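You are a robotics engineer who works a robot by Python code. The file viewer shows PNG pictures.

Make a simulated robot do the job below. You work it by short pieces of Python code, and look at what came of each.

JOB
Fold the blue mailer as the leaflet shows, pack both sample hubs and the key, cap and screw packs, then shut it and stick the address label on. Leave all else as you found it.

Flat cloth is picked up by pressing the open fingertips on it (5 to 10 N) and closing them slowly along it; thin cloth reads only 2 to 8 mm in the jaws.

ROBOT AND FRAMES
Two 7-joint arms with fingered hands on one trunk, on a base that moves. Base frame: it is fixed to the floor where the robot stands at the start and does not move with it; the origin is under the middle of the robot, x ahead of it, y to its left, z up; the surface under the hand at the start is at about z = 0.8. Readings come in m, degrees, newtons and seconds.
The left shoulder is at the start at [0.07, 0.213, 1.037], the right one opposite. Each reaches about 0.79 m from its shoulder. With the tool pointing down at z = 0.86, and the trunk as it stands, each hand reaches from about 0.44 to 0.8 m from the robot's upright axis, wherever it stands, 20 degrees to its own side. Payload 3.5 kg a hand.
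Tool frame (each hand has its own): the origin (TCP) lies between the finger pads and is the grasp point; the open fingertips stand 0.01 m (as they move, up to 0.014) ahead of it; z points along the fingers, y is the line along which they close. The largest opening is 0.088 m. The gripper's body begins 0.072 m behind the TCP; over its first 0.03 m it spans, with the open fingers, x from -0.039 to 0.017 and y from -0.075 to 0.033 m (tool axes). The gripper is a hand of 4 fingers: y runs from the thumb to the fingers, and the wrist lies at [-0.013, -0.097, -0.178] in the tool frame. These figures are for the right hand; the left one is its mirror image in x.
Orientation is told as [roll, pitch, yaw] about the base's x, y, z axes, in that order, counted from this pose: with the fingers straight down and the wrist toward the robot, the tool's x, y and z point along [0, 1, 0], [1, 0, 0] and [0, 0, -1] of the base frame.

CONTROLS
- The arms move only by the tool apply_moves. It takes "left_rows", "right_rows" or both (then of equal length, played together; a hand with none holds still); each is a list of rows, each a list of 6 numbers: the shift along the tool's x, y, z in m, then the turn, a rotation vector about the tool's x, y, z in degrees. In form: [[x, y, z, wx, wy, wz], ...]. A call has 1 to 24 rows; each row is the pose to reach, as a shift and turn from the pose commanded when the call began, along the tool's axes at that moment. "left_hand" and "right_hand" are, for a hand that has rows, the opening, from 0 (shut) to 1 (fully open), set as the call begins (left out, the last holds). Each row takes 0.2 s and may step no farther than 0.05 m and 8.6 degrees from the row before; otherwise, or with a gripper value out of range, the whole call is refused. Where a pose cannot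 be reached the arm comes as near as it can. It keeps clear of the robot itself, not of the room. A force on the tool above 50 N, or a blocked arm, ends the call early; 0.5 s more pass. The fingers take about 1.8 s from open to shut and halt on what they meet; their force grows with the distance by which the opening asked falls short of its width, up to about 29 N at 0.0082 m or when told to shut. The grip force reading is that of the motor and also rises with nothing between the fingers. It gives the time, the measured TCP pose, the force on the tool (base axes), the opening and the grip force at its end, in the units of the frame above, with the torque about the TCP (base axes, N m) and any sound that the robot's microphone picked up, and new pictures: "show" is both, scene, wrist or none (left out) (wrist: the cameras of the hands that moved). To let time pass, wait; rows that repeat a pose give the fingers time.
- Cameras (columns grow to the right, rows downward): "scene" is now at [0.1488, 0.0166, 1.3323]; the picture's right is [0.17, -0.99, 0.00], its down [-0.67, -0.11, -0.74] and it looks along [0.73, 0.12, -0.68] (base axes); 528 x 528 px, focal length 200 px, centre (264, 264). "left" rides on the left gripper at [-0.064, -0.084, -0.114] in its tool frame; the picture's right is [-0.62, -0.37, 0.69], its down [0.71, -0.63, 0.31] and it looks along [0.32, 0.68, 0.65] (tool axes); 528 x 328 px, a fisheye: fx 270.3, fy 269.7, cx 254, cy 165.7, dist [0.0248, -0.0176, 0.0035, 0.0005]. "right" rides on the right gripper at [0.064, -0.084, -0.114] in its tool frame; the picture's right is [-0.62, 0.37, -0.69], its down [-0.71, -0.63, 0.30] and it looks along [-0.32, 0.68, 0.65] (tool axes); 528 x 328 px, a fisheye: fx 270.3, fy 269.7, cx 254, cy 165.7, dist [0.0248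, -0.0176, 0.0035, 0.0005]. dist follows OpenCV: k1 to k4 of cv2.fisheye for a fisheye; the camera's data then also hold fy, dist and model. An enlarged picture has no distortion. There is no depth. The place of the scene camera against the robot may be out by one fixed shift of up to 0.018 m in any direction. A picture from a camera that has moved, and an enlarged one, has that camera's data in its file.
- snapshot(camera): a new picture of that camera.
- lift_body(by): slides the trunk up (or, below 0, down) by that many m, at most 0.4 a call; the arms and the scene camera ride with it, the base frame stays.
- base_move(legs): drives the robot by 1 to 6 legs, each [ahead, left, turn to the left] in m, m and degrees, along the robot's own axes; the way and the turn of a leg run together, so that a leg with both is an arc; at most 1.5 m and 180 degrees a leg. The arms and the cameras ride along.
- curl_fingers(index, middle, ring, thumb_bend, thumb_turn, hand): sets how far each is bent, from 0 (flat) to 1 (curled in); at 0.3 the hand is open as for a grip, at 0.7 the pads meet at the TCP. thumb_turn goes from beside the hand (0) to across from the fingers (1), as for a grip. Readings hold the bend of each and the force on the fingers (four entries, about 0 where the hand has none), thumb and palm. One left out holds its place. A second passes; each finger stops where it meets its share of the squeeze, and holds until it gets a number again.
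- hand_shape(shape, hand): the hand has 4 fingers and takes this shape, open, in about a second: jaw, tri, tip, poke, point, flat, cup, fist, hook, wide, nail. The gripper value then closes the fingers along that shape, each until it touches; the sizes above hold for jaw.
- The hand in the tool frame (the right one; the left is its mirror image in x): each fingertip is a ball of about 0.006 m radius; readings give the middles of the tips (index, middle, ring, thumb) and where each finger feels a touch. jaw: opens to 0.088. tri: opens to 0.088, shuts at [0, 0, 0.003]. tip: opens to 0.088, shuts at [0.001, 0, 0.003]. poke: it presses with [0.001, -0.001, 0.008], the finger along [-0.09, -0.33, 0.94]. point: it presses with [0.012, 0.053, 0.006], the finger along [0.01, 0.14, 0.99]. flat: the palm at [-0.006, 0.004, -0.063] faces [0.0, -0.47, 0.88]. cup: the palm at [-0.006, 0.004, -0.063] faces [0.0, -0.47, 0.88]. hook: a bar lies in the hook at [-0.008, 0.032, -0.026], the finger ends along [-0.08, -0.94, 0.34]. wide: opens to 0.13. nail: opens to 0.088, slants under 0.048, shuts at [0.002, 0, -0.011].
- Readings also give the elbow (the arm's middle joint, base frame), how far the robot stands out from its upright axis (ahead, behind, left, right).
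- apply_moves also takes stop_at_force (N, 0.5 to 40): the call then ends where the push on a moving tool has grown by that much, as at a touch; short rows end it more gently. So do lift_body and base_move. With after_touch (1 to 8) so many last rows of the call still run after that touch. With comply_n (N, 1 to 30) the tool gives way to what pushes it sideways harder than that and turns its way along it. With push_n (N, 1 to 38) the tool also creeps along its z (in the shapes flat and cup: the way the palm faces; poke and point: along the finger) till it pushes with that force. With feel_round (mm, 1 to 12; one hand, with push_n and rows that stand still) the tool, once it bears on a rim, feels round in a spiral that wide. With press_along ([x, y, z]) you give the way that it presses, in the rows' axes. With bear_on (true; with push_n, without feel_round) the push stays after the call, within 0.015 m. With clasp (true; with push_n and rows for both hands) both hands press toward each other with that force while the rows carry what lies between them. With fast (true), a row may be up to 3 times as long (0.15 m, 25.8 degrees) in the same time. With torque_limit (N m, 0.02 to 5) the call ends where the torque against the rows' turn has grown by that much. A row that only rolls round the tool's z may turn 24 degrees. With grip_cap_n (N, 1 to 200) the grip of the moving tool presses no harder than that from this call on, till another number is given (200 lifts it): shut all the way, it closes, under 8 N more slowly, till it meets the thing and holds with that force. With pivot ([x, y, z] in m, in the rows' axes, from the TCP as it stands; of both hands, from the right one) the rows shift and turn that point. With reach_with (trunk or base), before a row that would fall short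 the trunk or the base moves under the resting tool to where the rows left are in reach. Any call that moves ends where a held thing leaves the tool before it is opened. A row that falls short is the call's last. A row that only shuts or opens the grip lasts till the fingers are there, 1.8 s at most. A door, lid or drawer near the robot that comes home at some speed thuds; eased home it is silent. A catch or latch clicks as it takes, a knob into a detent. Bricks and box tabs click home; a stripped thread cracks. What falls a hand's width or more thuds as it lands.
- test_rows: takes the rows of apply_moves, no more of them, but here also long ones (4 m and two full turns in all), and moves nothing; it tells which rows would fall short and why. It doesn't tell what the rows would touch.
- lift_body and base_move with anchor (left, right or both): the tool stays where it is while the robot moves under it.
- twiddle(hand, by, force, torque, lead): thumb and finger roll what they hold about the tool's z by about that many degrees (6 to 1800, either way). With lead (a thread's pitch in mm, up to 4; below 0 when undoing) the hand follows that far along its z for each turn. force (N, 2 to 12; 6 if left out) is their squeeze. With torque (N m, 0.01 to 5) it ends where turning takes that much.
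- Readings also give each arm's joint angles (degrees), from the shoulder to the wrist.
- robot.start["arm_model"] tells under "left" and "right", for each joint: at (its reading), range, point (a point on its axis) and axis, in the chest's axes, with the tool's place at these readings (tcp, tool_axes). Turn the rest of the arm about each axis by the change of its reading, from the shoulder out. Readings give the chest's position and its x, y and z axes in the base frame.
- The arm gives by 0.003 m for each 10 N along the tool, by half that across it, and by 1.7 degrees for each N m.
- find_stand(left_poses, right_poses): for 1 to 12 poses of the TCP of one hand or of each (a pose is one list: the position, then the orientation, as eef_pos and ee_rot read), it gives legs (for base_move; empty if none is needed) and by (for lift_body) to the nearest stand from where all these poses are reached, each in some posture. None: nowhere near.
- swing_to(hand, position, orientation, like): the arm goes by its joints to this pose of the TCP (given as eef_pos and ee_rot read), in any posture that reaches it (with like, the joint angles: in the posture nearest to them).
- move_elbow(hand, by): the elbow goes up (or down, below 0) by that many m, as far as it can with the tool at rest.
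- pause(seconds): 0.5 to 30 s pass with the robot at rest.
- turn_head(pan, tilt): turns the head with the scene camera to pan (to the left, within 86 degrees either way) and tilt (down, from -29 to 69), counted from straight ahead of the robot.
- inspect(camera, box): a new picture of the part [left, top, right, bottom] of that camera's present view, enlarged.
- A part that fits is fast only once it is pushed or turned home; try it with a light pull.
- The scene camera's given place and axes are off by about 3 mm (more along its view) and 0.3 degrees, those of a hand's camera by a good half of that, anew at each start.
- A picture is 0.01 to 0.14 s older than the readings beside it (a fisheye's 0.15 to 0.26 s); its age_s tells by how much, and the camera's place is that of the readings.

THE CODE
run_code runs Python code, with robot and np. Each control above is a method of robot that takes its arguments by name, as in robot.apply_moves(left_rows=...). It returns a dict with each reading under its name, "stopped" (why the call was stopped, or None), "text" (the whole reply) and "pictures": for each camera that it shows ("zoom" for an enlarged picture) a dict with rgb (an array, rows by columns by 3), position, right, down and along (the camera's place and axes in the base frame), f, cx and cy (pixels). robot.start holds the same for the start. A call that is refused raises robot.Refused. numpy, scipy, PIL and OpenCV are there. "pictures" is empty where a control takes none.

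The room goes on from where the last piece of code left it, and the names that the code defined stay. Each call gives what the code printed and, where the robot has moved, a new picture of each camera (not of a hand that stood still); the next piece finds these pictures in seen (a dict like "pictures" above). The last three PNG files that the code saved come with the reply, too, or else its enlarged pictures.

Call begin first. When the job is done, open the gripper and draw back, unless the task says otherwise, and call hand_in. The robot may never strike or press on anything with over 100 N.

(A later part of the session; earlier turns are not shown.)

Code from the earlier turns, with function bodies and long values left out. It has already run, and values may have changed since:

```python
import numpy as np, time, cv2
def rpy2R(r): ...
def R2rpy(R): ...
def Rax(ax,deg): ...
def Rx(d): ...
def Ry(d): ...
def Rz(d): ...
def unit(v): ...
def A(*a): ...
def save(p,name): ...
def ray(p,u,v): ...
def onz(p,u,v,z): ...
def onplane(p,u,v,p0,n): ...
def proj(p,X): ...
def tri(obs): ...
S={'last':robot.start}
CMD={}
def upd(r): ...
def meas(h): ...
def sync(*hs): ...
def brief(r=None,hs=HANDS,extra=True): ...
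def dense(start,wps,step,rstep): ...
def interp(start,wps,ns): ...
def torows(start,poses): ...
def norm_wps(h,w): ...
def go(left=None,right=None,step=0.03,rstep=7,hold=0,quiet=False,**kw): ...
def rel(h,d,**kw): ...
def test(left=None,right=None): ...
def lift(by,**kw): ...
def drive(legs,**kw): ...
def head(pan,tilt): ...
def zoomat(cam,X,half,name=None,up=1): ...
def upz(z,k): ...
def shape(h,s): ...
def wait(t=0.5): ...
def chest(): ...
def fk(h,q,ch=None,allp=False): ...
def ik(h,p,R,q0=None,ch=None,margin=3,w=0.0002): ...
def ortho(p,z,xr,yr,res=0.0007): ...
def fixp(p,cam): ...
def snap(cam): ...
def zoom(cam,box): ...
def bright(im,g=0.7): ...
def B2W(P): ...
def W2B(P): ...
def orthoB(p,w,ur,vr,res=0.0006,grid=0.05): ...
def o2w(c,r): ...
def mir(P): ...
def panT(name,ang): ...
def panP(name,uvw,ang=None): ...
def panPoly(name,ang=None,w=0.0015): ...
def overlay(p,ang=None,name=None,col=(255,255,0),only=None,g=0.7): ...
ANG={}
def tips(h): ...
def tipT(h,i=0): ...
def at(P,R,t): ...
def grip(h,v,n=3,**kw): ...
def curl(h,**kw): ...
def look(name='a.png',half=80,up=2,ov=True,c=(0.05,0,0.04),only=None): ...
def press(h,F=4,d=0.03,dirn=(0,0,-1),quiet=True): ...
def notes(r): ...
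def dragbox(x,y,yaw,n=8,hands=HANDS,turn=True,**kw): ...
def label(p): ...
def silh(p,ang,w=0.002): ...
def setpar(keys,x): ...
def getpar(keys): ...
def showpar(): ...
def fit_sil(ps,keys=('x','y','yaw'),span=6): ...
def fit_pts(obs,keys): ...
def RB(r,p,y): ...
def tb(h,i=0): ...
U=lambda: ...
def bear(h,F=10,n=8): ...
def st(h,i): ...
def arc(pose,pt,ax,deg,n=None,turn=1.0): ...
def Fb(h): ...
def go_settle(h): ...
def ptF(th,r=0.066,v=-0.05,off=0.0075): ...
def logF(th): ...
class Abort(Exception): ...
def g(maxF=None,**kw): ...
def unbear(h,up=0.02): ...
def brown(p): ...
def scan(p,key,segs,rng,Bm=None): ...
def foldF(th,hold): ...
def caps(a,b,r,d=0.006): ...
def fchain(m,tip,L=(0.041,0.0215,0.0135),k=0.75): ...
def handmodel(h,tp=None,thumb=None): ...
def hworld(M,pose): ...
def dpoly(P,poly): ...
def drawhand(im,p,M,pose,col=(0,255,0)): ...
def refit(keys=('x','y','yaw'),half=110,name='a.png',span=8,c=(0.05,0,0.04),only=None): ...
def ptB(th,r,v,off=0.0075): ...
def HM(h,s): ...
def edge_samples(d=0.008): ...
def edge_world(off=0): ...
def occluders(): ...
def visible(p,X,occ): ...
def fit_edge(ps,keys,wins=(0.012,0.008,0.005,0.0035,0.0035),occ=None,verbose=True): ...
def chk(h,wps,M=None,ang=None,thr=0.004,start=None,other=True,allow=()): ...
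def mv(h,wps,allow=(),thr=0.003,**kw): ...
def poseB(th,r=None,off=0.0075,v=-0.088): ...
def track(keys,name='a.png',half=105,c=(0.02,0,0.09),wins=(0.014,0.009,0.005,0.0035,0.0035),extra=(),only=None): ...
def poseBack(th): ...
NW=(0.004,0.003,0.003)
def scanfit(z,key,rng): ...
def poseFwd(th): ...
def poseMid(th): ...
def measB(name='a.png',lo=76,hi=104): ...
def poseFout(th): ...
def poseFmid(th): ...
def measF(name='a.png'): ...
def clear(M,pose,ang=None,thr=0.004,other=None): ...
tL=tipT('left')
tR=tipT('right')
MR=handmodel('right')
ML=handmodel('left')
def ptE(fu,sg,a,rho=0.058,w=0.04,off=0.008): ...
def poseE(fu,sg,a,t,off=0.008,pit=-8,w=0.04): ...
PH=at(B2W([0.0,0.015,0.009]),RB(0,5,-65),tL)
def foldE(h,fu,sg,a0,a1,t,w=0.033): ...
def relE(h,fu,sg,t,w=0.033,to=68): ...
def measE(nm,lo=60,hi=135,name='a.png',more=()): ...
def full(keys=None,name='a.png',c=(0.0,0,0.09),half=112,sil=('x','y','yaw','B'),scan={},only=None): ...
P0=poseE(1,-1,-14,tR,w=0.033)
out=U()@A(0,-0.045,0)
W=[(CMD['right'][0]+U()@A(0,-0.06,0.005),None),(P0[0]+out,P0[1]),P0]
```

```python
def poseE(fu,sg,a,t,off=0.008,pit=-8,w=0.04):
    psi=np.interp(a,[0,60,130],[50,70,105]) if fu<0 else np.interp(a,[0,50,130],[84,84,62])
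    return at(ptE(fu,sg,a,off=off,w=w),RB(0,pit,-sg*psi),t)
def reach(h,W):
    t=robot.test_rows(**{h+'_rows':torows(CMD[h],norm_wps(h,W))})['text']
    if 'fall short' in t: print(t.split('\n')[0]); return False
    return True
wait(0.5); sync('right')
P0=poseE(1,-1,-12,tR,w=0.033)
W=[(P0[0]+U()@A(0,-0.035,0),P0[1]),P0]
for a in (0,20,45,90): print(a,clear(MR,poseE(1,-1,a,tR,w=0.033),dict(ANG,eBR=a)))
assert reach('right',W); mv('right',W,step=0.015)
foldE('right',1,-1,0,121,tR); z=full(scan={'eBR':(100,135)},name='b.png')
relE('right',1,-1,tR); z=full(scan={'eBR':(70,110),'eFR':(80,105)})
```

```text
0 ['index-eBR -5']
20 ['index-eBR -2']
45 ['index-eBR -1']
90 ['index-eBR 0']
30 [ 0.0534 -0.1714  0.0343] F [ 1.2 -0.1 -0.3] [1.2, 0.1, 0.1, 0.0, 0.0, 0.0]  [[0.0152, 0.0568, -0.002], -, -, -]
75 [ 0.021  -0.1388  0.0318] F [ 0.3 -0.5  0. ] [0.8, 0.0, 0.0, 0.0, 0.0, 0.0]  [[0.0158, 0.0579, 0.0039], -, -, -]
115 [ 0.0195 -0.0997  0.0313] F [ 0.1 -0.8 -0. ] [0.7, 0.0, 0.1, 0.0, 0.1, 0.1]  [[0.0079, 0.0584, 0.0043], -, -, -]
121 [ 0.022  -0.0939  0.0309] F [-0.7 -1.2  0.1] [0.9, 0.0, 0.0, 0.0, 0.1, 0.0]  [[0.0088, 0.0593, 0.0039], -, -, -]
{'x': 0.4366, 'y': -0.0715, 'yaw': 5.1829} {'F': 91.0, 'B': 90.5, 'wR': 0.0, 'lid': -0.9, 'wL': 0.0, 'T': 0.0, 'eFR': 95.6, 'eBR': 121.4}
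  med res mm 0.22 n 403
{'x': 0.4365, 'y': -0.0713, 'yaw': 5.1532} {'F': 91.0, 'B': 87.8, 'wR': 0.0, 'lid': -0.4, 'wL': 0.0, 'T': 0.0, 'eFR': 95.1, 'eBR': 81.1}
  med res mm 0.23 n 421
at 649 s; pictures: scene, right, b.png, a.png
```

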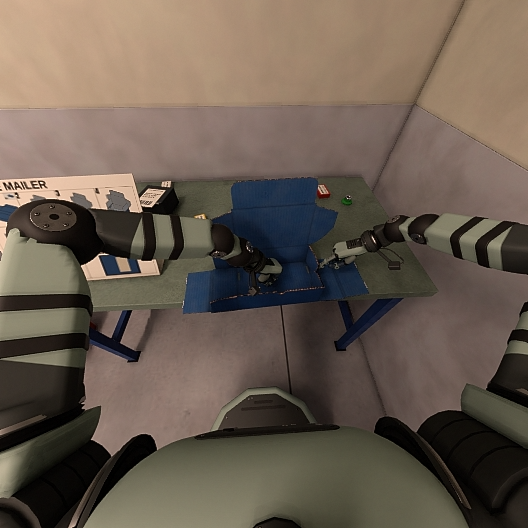

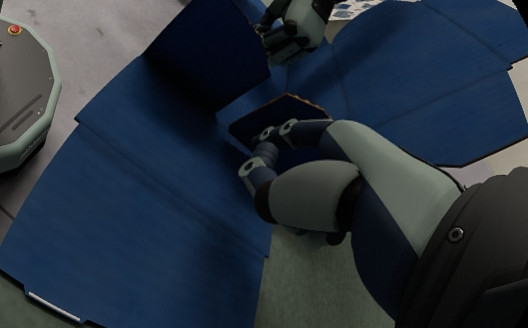

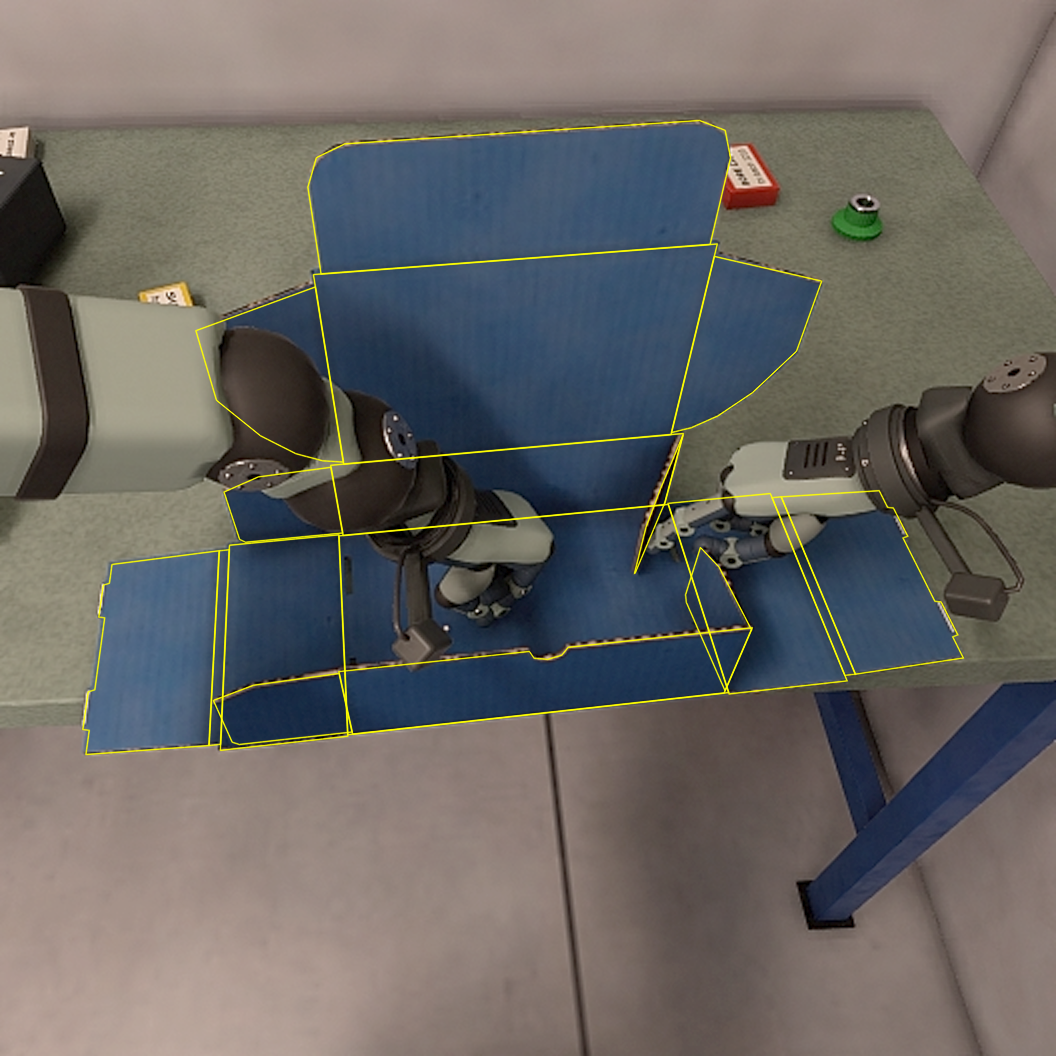

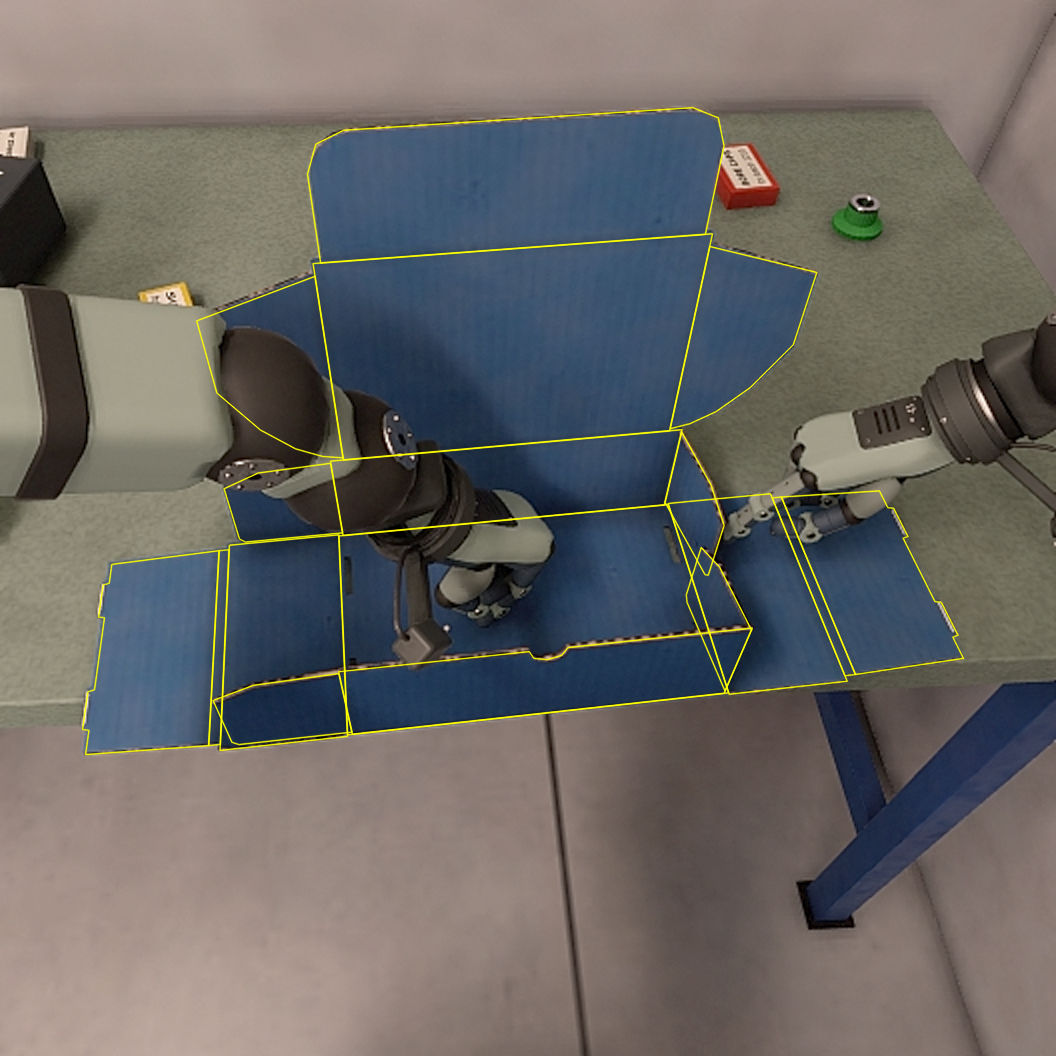

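```python
print(clear(MR,poseE(1,-1,131,tR,w=0.033),dict(ANG,eBR=131)))
foldE('right',1,-1,90,131,tR)
relE('right',1,-1,tR,to=70); z=full(scan={'eBR':(75,110),'eFR':(85,105)})
```

```text
['index-eBR 1', 'thumb-eFR 3']
115 [ 0.0192 -0.0998  0.0313] F [-0.3 -0.9  0.2] [0.6, 0.1, 0.0, 0.0, 0.1, 0.0]  [[0.0096, 0.0572, 0.0041], -, -, -]
131 [ 0.025  -0.085   0.0287] F [-0.3 -0.4  0.3] [0.8, 0.0, 0.1, 0.0, 0.1, 0.1]  [[0.0094, 0.0571, 0.0041], -, -, -]
{'x': 0.4365, 'y': -0.0714, 'yaw': 5.1692} {'F': 91.1, 'B': 84.9, 'wR': 0.0, 'lid': -0.7, 'wL': 0.0, 'T': 0.0, 'eFR': 95.7, 'eBR': 91.1}
  med res mm 0.22 n 422
at 656 s; pictures: scene, a.png
```

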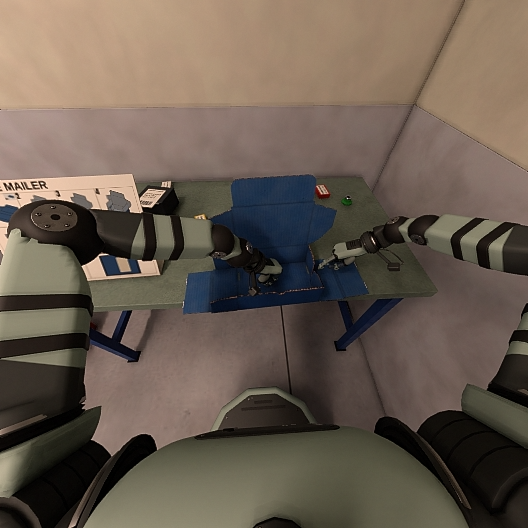

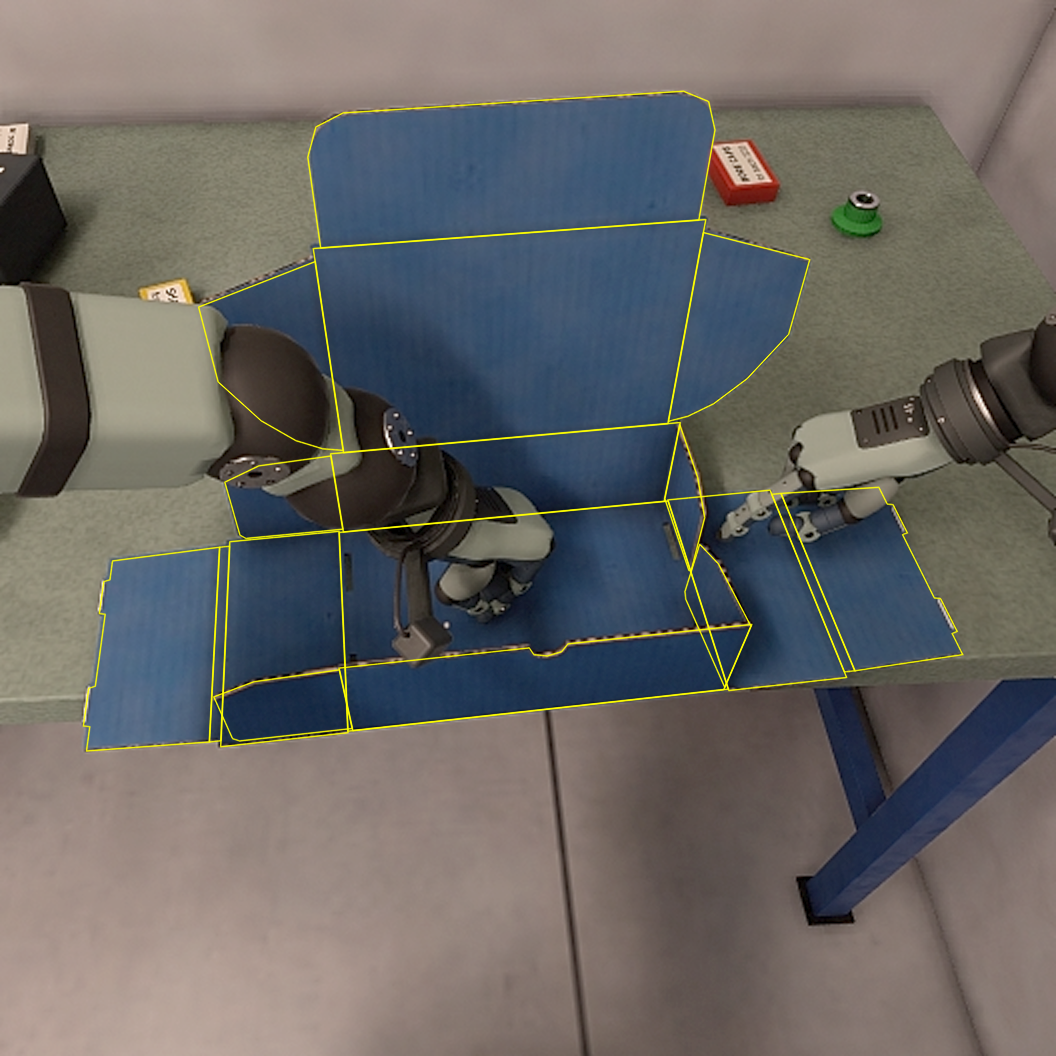

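```python
unbear('left',0.03)
mv('left',[(CMD['left'][0]+A(0,0,0.09),None),(B2W([-0.10,0.22,0.14]),RB(0,-8,-45))])
mv('right',[(CMD['right'][0]+U()@A(-0.02,-0.04,0.11),RB(0,0,65))])
shape('right','poke'); shape('left','point'); wait(0.5); tL=tipT('left'); tR=tipT('right'); MR=handmodel('right'); ML=handmodel('left')
PH=at(B2W([0.0,-0.01,0.009]),RB(0,5,60),tR)
mv('right',[(PH[0]+A(-0.01,-0.02,0.12),PH[1]),(PH[0]+A(0,0,0.012),PH[1])]); press('right',3,0.02); bear('right',17)
for fu,nm in ((-1,'eFL'),(1,'eBL')):
    an=dict(ANG)
    if fu>0: an['eFL']=92
    for a in (-12,20,70,110,131):
        an[nm]=max(a,0); print(nm,a,clear(ML,poseE(fu,1,a,tL,w=0.033),an,other=(MR,PH)))
    print(reach('left',[poseE(fu,1,a,tL,w=0.033) for a in (-12,45,90,131)]))
```

```text
!! off left [ 0.0185 -0.0282 -0.0031] 4.1
  >> left hand out of reach, approached as far as the arm can: row 10 (row 10: joint 4 at its end (1 is at the shoulder); short by 0.005 m and 1.0 degrees)
L p [0.3356, 0.1105, 0.9369] rot [0.2, -6.0, -43.4] F [-0.8, -0.4, -0.3] gap 0.0 ff [0.0, 0.0, 0.0, 0.1, 0.0, 0.1] q [140, 62, 60, 144, 46, 2, -49]
R p [0.4785, -0.2652, 0.8232] rot [-0.3, -8.0, 83.5] F [0.1, 0.0, -0.1] gap 0.0 ff [0.0, 0.0, 0.0, 0.1, 0.0, 0.0] q [120, 49, 31, 86, 10, -48, -111]
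  >> left hand out of reach, approached as far as the arm can: row 10 (row 10: joint 4 at its end (1 is at the shoulder); short by 0.005 m and 1.0 degrees)
Traceback (most recent call last):
  File "code70", line 3, in <module>
    mv('left',[(CMD['left'][0]+A(0,0,0.09),None),(B2W([-0.10,0.22,0.14]),RB(0,-8,-45))])
    ~~^^^^^^^^^^^^^^^^^^^^^^^^^^^^^^^^^^^^^^^^^^^^^^^^^^^^^^^^^^^^^^^^^^^^^^^^^^^^^^^^^^
  File "code34", line 7, in g
    if 'out of reach' in r['text'] or (r.get('stopped') and not kw.get('stop_at_force')): brief(r); raise Abort('short/stopped')
                                                                                                    ^^^^^^^^^^^^^^^^^^^^^^^^^^^^
Abort: short/stopped
at 659 s; pictures: scene, left
```

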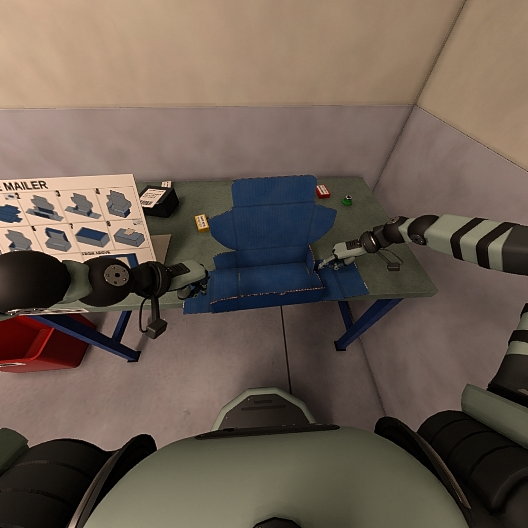

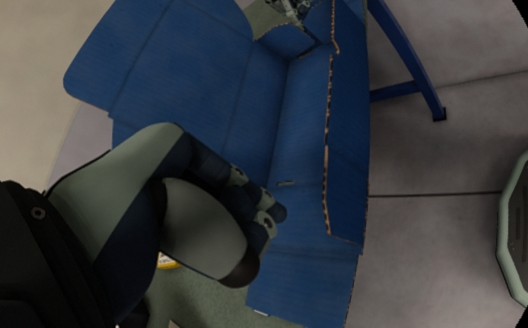

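```python
wait(0.5); sync()
mv('right',[(CMD['right'][0]+U()@A(-0.02,-0.04,0.11),RB(0,0,65))])
drive([[-0.06,0,0]])
shape('right','poke'); shape('left','point'); wait(0.5); tL=tipT('left'); tR=tipT('right'); MR=handmodel('right'); ML=handmodel('left')
z=full(name=None)
PH=at(B2W([0.0,-0.01,0.009]),RB(0,5,60),tR)
mv('right',[(PH[0]+A(-0.01,-0.02,0.12),PH[1]),(PH[0]+A(0,0,0.012),PH[1])]); press('right',3,0.02); bear('right',17)
for fu,nm in ((-1,'eFL'),(1,'eBL')):
    an=dict(ANG)
    if fu>0: an['eFL']=92
    for a in (-12,20,70,110,131):
        an[nm]=max(a,0); print(nm,a,clear(ML,poseE(fu,1,a,tL,w=0.033),an,other=(MR,PH)))
    print(reach('left',[poseE(fu,1,a,tL,w=0.033) for a in (-12,45,90,131)]))
```

```text
base [-0.0988, -0.0264, 1.3] None
{'x': 0.4367, 'y': -0.0713, 'yaw': 5.161} {'F': 91.0, 'B': 84.6, 'wR': 0.0, 'lid': -0.2, 'wL': 0.0, 'T': 0.0, 'eFR': 95.7, 'eBR': 91.1}
  med res mm 0.24 n 512
STOPPED stopped in row 10 (right hand): the force on the tool changed by as much as was asked; the commanded pose now lies on the row's line, as far along as the tool got
R p [0.4392, -0.0829, 0.8116] rot [-0.1, 3.9, 65.4] F [-1.0, 4.1, 16.8] gap 0.0 ff [16.5, 0.1, 0.1, 0.0, 0.0, 0.1] q [116, 22, 42, 91, 16, -17, -74]
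eFL -12 []
eFL 20 ['index-eFL 1']
eFL 70 ['index-eFL 0']
eFL 110 ['index-eFL 0']
eFL 131 ['index-eFL -0']
True
eBL -12 []
eBL 20 ['index-eBL -2']
eBL 70 ['index-eBL -1']
eBL 110 ['index-eBL 1']
eBL 131 ['index-eBL 2', 'thumb-eFL 1']
True
at 674 s; pictures: scene, right, left, 615_zoom.png
```

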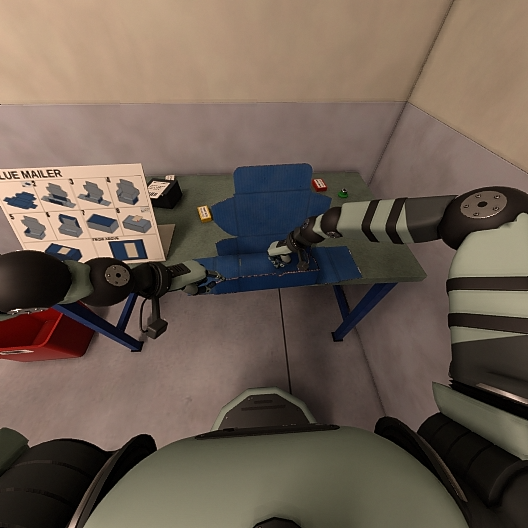

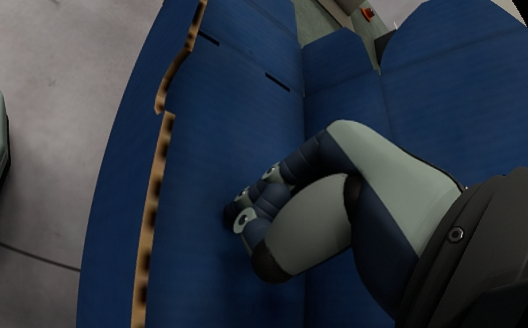

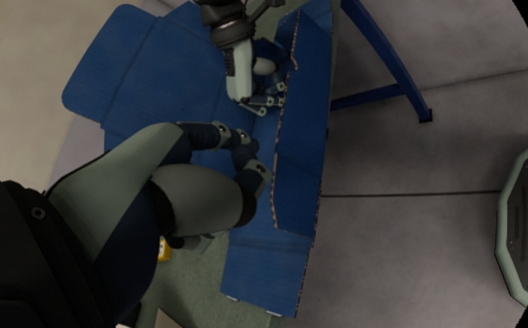

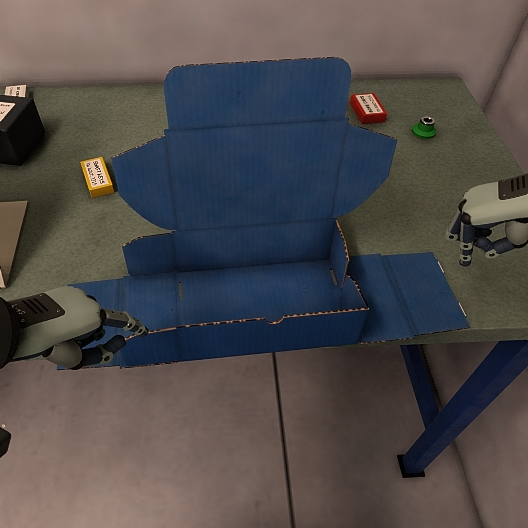

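```python
P0=poseE(-1,1,-12,tL,w=0.033)
mv('left',[(P0[0]+A(0,0.0,0.08),P0[1]),P0])
foldE('left',-1,1,0,105,tL); z=full(scan={'eFL':(85,125)},name=None)
foldE('left',-1,1,115,129,tL); z=full(scan={'eFL':(110,140)},name='b.png')
relE('left',-1,1,tL); z=full(scan={'eFL':(70,110)})
```

```text
30 [-0.056   0.1714  0.0339] F [-1.3  0.2 -0.4] [1.2, 0.0, 0.0, 0.0, 0.0, 0.0]  [[-0.0096, 0.0578, 0.0041], -, -, -]
75 [-0.023   0.1409  0.0355] F [-0.2  0.9  0.3] [0.9, 0.1, 0.1, 0.0, 0.0, 0.0]  [[-0.0085, 0.0581, 0.0042], -, -, -]
105 [-0.018   0.1105  0.0355] F [0.1 0.7 0.3] [0.9, 0.1, 0.0, 0.0, 0.0, 0.1]  [[-0.0159, 0.0567, 0.0035], -, -, -]
{'x': 0.4368, 'y': -0.0715, 'yaw': 5.1235} {'F': 92.2, 'B': 83.5, 'wR': 0.0, 'lid': 1.3, 'wL': 0.0, 'T': 0.0, 'eFR': 95.7, 'eBR': 91.1, 'eFL': 105.0}
  med res mm 0.23 n 399
129 [-0.0259  0.0866  0.0329] F [ 0.5  1.4 -0.1] [1.1, 0.0, 0.1, 0.0, 0.0, 0.0]  [[-0.0155, 0.0567, 0.0011], -, -, -]
{'x': 0.4368, 'y': -0.0713, 'yaw': 5.1014} {'F': 91.8, 'B': 83.7, 'wR': 0.0, 'lid': 1.0, 'wL': 0.0, 'T': 0.0, 'eFR': 95.7, 'eBR': 91.1, 'eFL': 130.4}
  med res mm 0.27 n 397
{'x': 0.4367, 'y': -0.0713, 'yaw': 5.1559} {'F': 91.8, 'B': 83.5, 'wR': 0.0, 'lid': 1.2, 'wL': 0.0, 'T': 0.0, 'eFR': 95.7, 'eBR': 91.1, 'eFL': 85.7}
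  med res mm 0.24 n 413
at 688 s; pictures: scene, left, b.png, a.png
```

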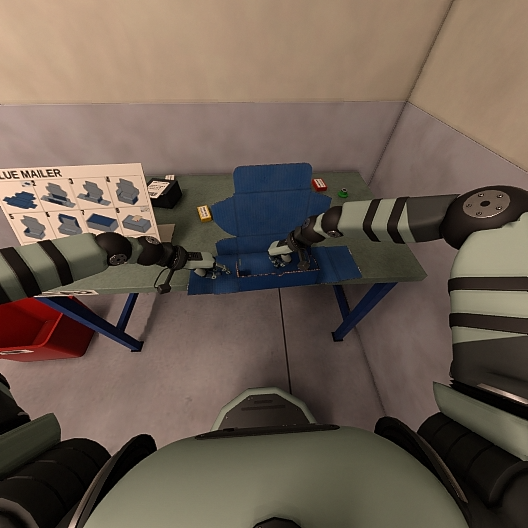

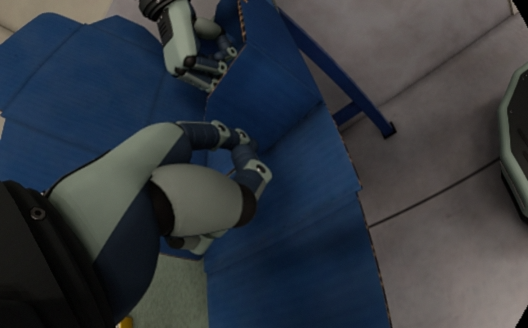

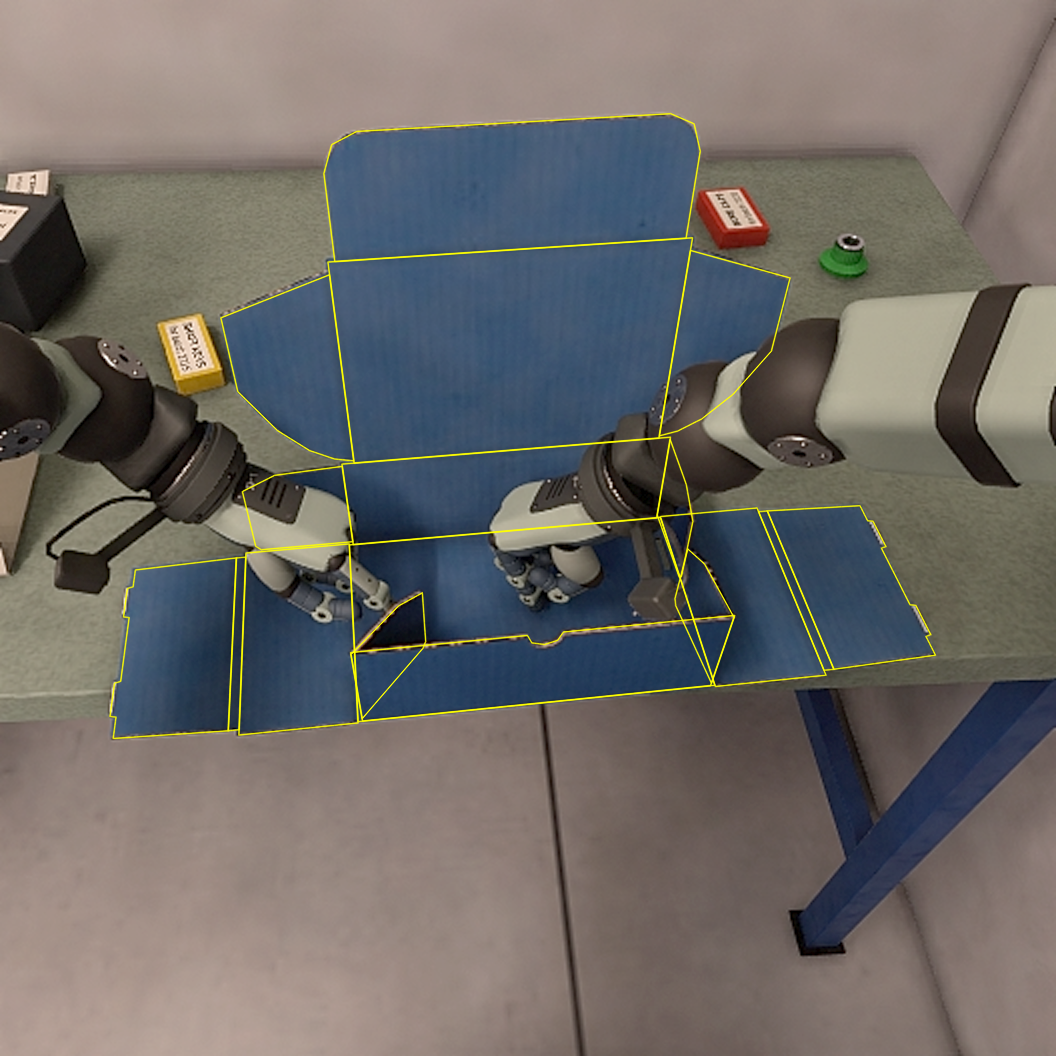

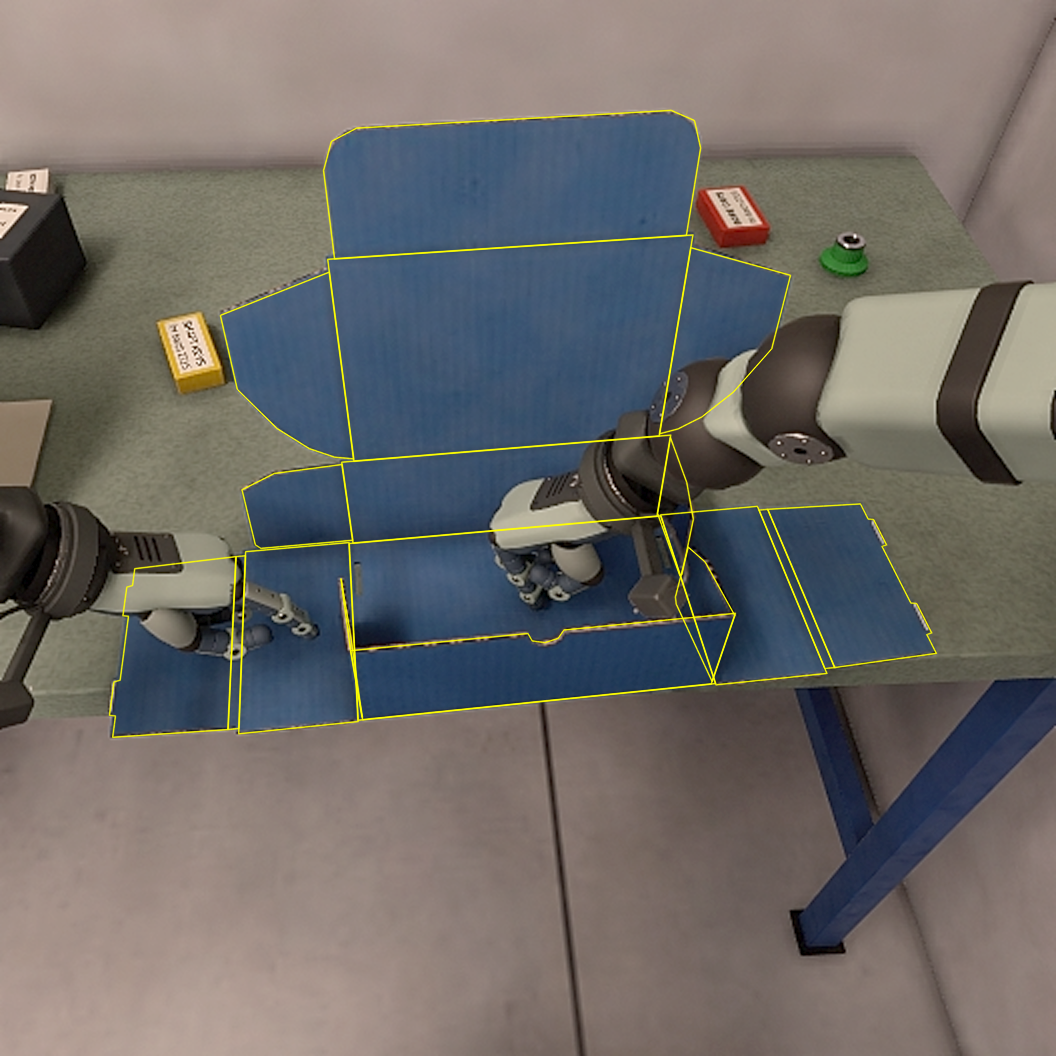

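```python
foldE('left',-1,1,90,134,tL); wait(1.0)
relE('left',-1,1,tL); z=full(scan={'eFL':(75,110)},name=None)
P0=poseE(1,1,-12,tL,w=0.033)
W=[(CMD['left'][0]+U()@A(0,0.06,0.005),None),(P0[0]+U()@A(0,0.03,0),P0[1]),P0]
print(reach('left',W),chk('left',W,thr=0.01))
```

```text
115 [-0.0213  0.1015  0.0341] F [0.6 0.4 0.1] [0.5, 0.1, 0.1, 0.0, 0.0, 0.1]  [[-0.0158, 0.0567, 0.0006], -, -, -]
134 [-0.0288  0.0824  0.0333] F [0.7 0.4 0.5] [1.0, 0.1, 0.1, 0.0, 0.1, 0.0]  [[-0.0148, 0.0569, 0.003], -, -, -]
{'x': 0.4368, 'y': -0.0716, 'yaw': 5.1836} {'F': 91.5, 'B': 83.6, 'wR': 0.0, 'lid': 1.0, 'wL': 0.0, 'T': 0.0, 'eFR': 95.7, 'eBR': 91.1, 'eFL': 97.4}
  med res mm 0.24 n 411
True {'index-eBL': (4, 1.0), 'wrist-leaf': (9, 0.86), 'thumb-eBL': (6, 1.0)}
at 696 s; pictures: scene, 640_zoom.png
```

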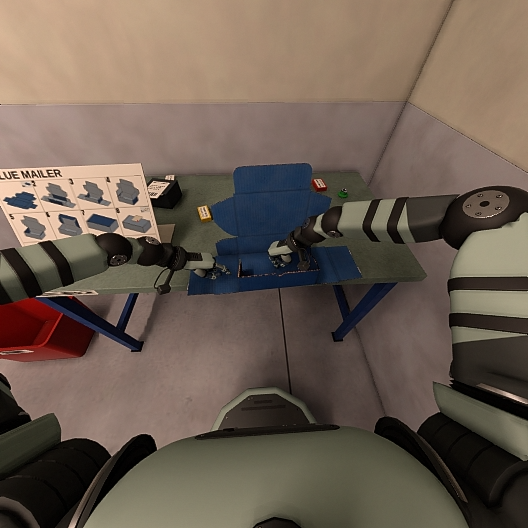

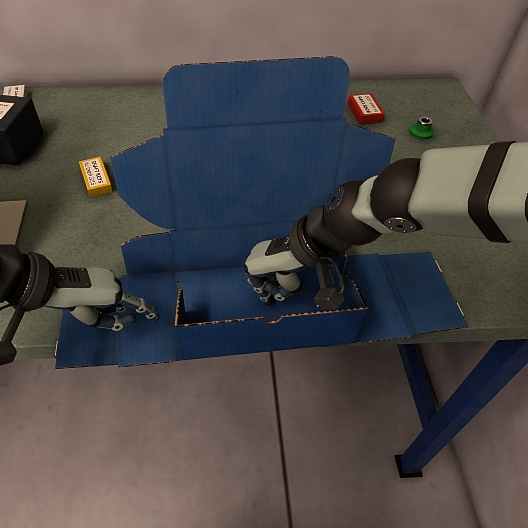

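```python
def poseE(fu,sg,a,t,off=0.008,pit=None,w=0.04):
    psi=np.interp(a,[0,60,130],[50,70,105]) if fu<0 else np.interp(a,[0,50,130],[80,82,62])
    return at(ptE(fu,sg,a,off=off,w=w),RB(0,np.interp(a,[0,60],[2,-8]),-sg*psi),t)
P0=poseE(1,1,-13,tL,w=0.033)
W=[(CMD['left'][0]+U()@A(0,0.055,0.005),P0[1]),(P0[0]+U()@A(0,0.028,0),P0[1]),P0]
print(reach('left',W),chk('left',W,thr=0.02))
for a in (0,20,45): print(a,clear(ML,poseE(1,1,a,tL,w=0.033),dict(ANG,eBL=a)))
mv('left',W,step=0.015)
foldE('left',1,1,0,130,tL); z=full(scan={'eBL':(110,140)},name='b.png')
relE('left',1,1,tL); z=full(scan={'eBL':(70,110),'eFL':(85,105)})
```

```text
True {'index-eBL': (5, 0.79), 'thumb-eBL': (2, 1.0)}
0 ['index-eBL -7']
20 ['index-eBL -3']
45 ['index-eBL -2']
PATH left {'thumb-eBL': (2, 1.0)}
Traceback (most recent call last):
  File "code74", line 9, in <module>
    mv('left',W,step=0.015)
    ~~^^^^^^^^^^^^^^^^^^^^^
Abort: path
at 696 s; pictures: scene
```

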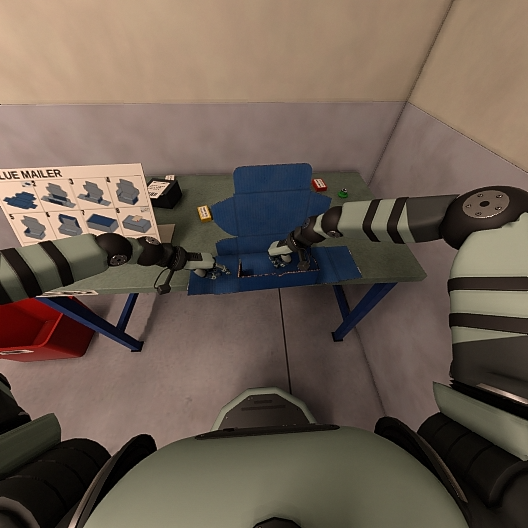

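```python
P0=poseE(1,1,-13,tL,w=0.033); P0=(P0[0]+U()@A(0,0.002,0),P0[1]); W[-1]=P0
mv('left',W,step=0.015)
foldE('left',1,1,0,130,tL); z=full(scan={'eBL':(110,140)},name='b.png')
relE('left',1,1,tL); z=full(scan={'eBL':(70,110),'eFL':(85,105)})
```

```text
30 [0.0559 0.1735 0.0343] F [ 0.9  0.1 -0.3] [1.1, 0.1, 0.0, 0.0, 0.1, 0.0]  [[-0.0154, 0.0548, -0.0014], -, -, -]
75 [0.0227 0.14   0.0347] F [ 0.   0.6 -0.1] [0.7, 0.0, 0.0, 0.0, 0.0, 0.0]  [[-0.0162, 0.0576, 0.0032], -, -, -]
115 [0.0201 0.1004 0.035 ] F [-0.1  0.6 -0.1] [0.7, 0.0, 0.0, 0.1, 0.0, 0.0]  [[-0.0096, 0.0592, 0.0033], -, -, -]
130 [0.0272 0.0867 0.0353] F [0.1 1.1 0.2] [1.0, 0.0, 0.0, 0.0, 0.1, 0.1]  [[-0.0088, 0.0584, 0.004], -, -, -]
{'x': 0.4367, 'y': -0.0715, 'yaw': 5.1492} {'F': 91.4, 'B': 86.2, 'wR': 0.0, 'lid': 0.9, 'wL': 0.0, 'T': 0.0, 'eFR': 95.7, 'eBR': 91.1, 'eFL': 97.4, 'eBL': 128.1}
  med res mm 0.25 n 400
{'x': 0.4369, 'y': -0.0715, 'yaw': 5.1669} {'F': 91.5, 'B': 86.1, 'wR': 0.0, 'lid': 0.5, 'wL': 0.0, 'T': 0.0, 'eFR': 95.7, 'eBR': 91.1, 'eFL': 88.4, 'eBL': 87.3}
  med res mm 0.26 n 416
at 709 s; pictures: scene, left, b.png, a.png
```

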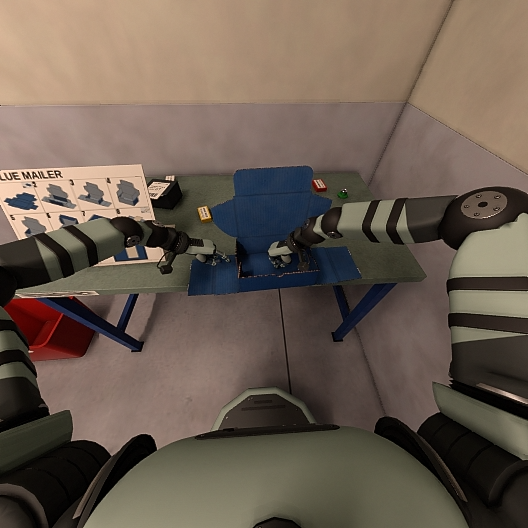

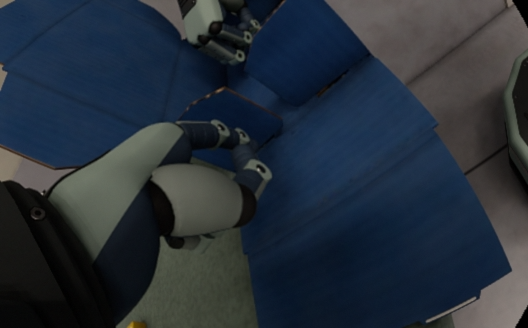

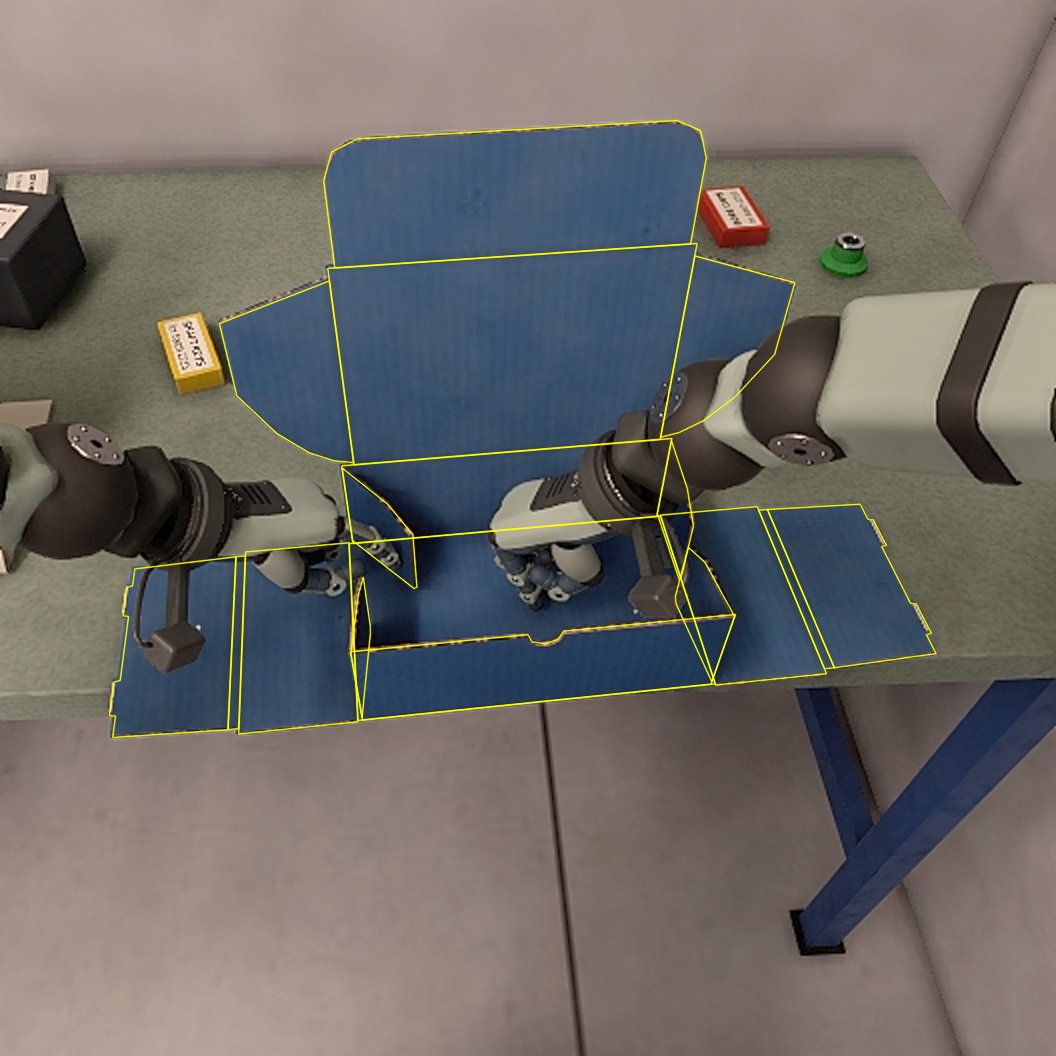

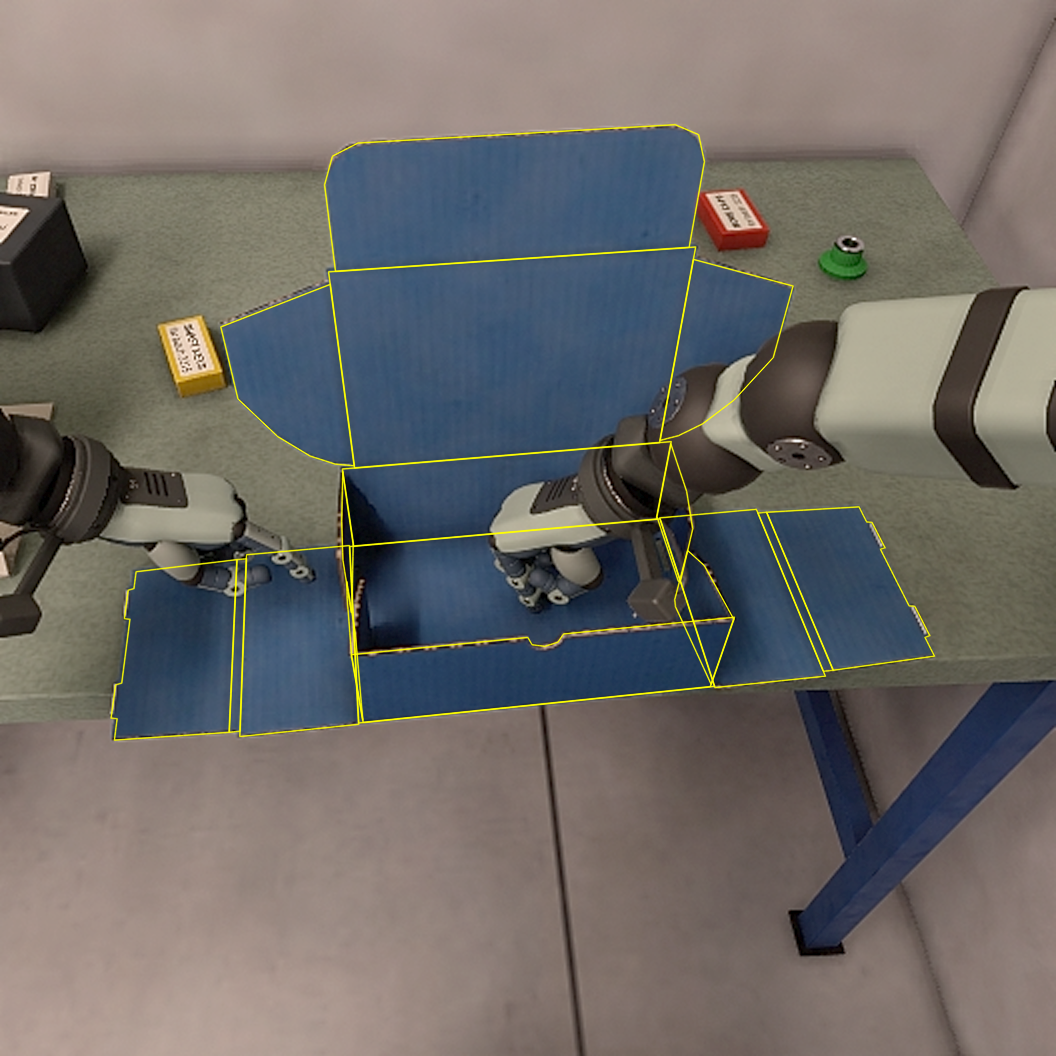

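```python
ANG['eFL']=97
foldE('left',1,1,90,134,tL); relE('left',1,1,tL); z=full(scan={'eBL':(80,105)},name=None)
mv('left',[(CMD['left'][0]+U()@A(-0.03,0.03,0.05),None)])
unbear('right',0.025)
PH=at(B2W([0.005,-0.042,0.009]),RB(0,8,65),tR); print(clear(MR,PH,thr=0.012))
mv('right',[(PH[0]+A(0,0,0.012),PH[1])]); press('right',3,0.02); bear('right',17)
shape('left','nail'); grip('left',0.55,5); wait(0.5); tT=tipT('left',3); ML=handmodel('left'); print(S['last']['left_fingertips'])
def ptS(sg,th,r,u,off=0.0075):
    t=np.radians(th); return B2W([u,sg*(0.1205+r*np.cos(t)+off*np.sin(t)),0.0015+r*np.sin(t)-off*np.cos(t)])
def ptI(sg,ph,d,u,off=0.0075):
    t=np.radians(ph); cv,cw=0.1205-0.007*np.sin(t/2),0.079+0.007*np.cos(t/2)
    return B2W([u,sg*(cv-d*np.sin(t)+off*np.cos(t)),cw+d*np.cos(t)+off*np.sin(t)])
def poseS(sg,th,t,r=0.146,off=0.0075): return at(ptS(sg,th,r,np.interp(th,[0,15,60],[-0.060,-0.060,-0.035]),off),RB(0,np.interp(th,[0,100],[-20,0]),-sg*np.interp(th,[0,60],[75,88])),t)
def poseI(sg,ph,t,d=0.060): return at(ptI(sg,ph,d,-0.035),RB(0,np.interp(ph,[20,90],[0,8]),-sg*88),t)
oth=(MR,meas('right'))
for th in (0,30,60,90): print(th,clear(ML,poseS(1,th,tT),dict(ANG,oL=th),other=oth))
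for ph in (20,50,90): print(ph,clear(ML,poseI(1,ph,tT),dict(ANG,oL=90,sL=ph/2,iL=ph/2),other=oth))
W=[poseS(1,0,tT,0.18,-0.05),poseS(1,0,tT,0.18,0.011),poseS(1,0,tT,0.146,0.011)]
print(chk('left',W),reach('left',W+[poseS(1,th,tT) for th in (30,60,90)]+[poseI(1,ph,tT) for ph in (20,50,90)]))
```

```text
115 [0.022  0.099  0.0355] F [-0.2  0.3  0. ] [0.5, 0.1, 0.0, 0.1, 0.1, 0.1]  [[-0.0081, 0.0569, 0.0052], -, -, -]
134 [0.0319 0.0842 0.0345] F [-0.1  0.5  0.1] [0.9, 0.1, 0.1, 0.0, 0.1, 0.1]  [[-0.0076, 0.0581, 0.0044], -, -, -]
{'x': 0.437, 'y': -0.0715, 'yaw': 5.1709} {'F': 91.2, 'B': 83.6, 'wR': 0.0, 'lid': 0.7, 'wL': 0.0, 'T': 0.0, 'eFR': 95.7, 'eBR': 91.1, 'eFL': 97.0, 'eBL': 92.4}
  med res mm 0.25 n 427
['index-base -0', 'index-table 3']
STOPPED stopped in row 9 (right hand): the force on the tool changed by as much as was asked; the commanded pose now lies on the row's line, as far along as the tool got
R p [0.4481, -0.1128, 0.8102] rot [0.0, 7.3, 70.2] F [0.7, 5.6, 15.8] gap 0.0 ff [16.1, 0.0, 0.0, 0.0, 0.0, 0.0] q [117, 21, 38, 87, 16, -26, -80]
[[0.0001, 0.0296, -0.0089], [0.0067, -0.0024, -0.0405], [0.0209, -0.0056, -0.0475], [0.0008, -0.0306, -0.0111]]
0 ['index-iL 3', 'thumb-iL -1']
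30 ['thumb-iL -1']
60 ['thumb-iL -1']
90 ['thumb-iL -1']
20 ['thumb-iL -1']
50 ['thumb-iL -1']
90 ['thumb-iL -1']
{'index-iL': (0, 0.77), 'thumb-iL': (1, 1.0), 'index-sL': (2, 1.0)} True
at 726 s; pictures: scene, right, left, 660_zoom.png
```

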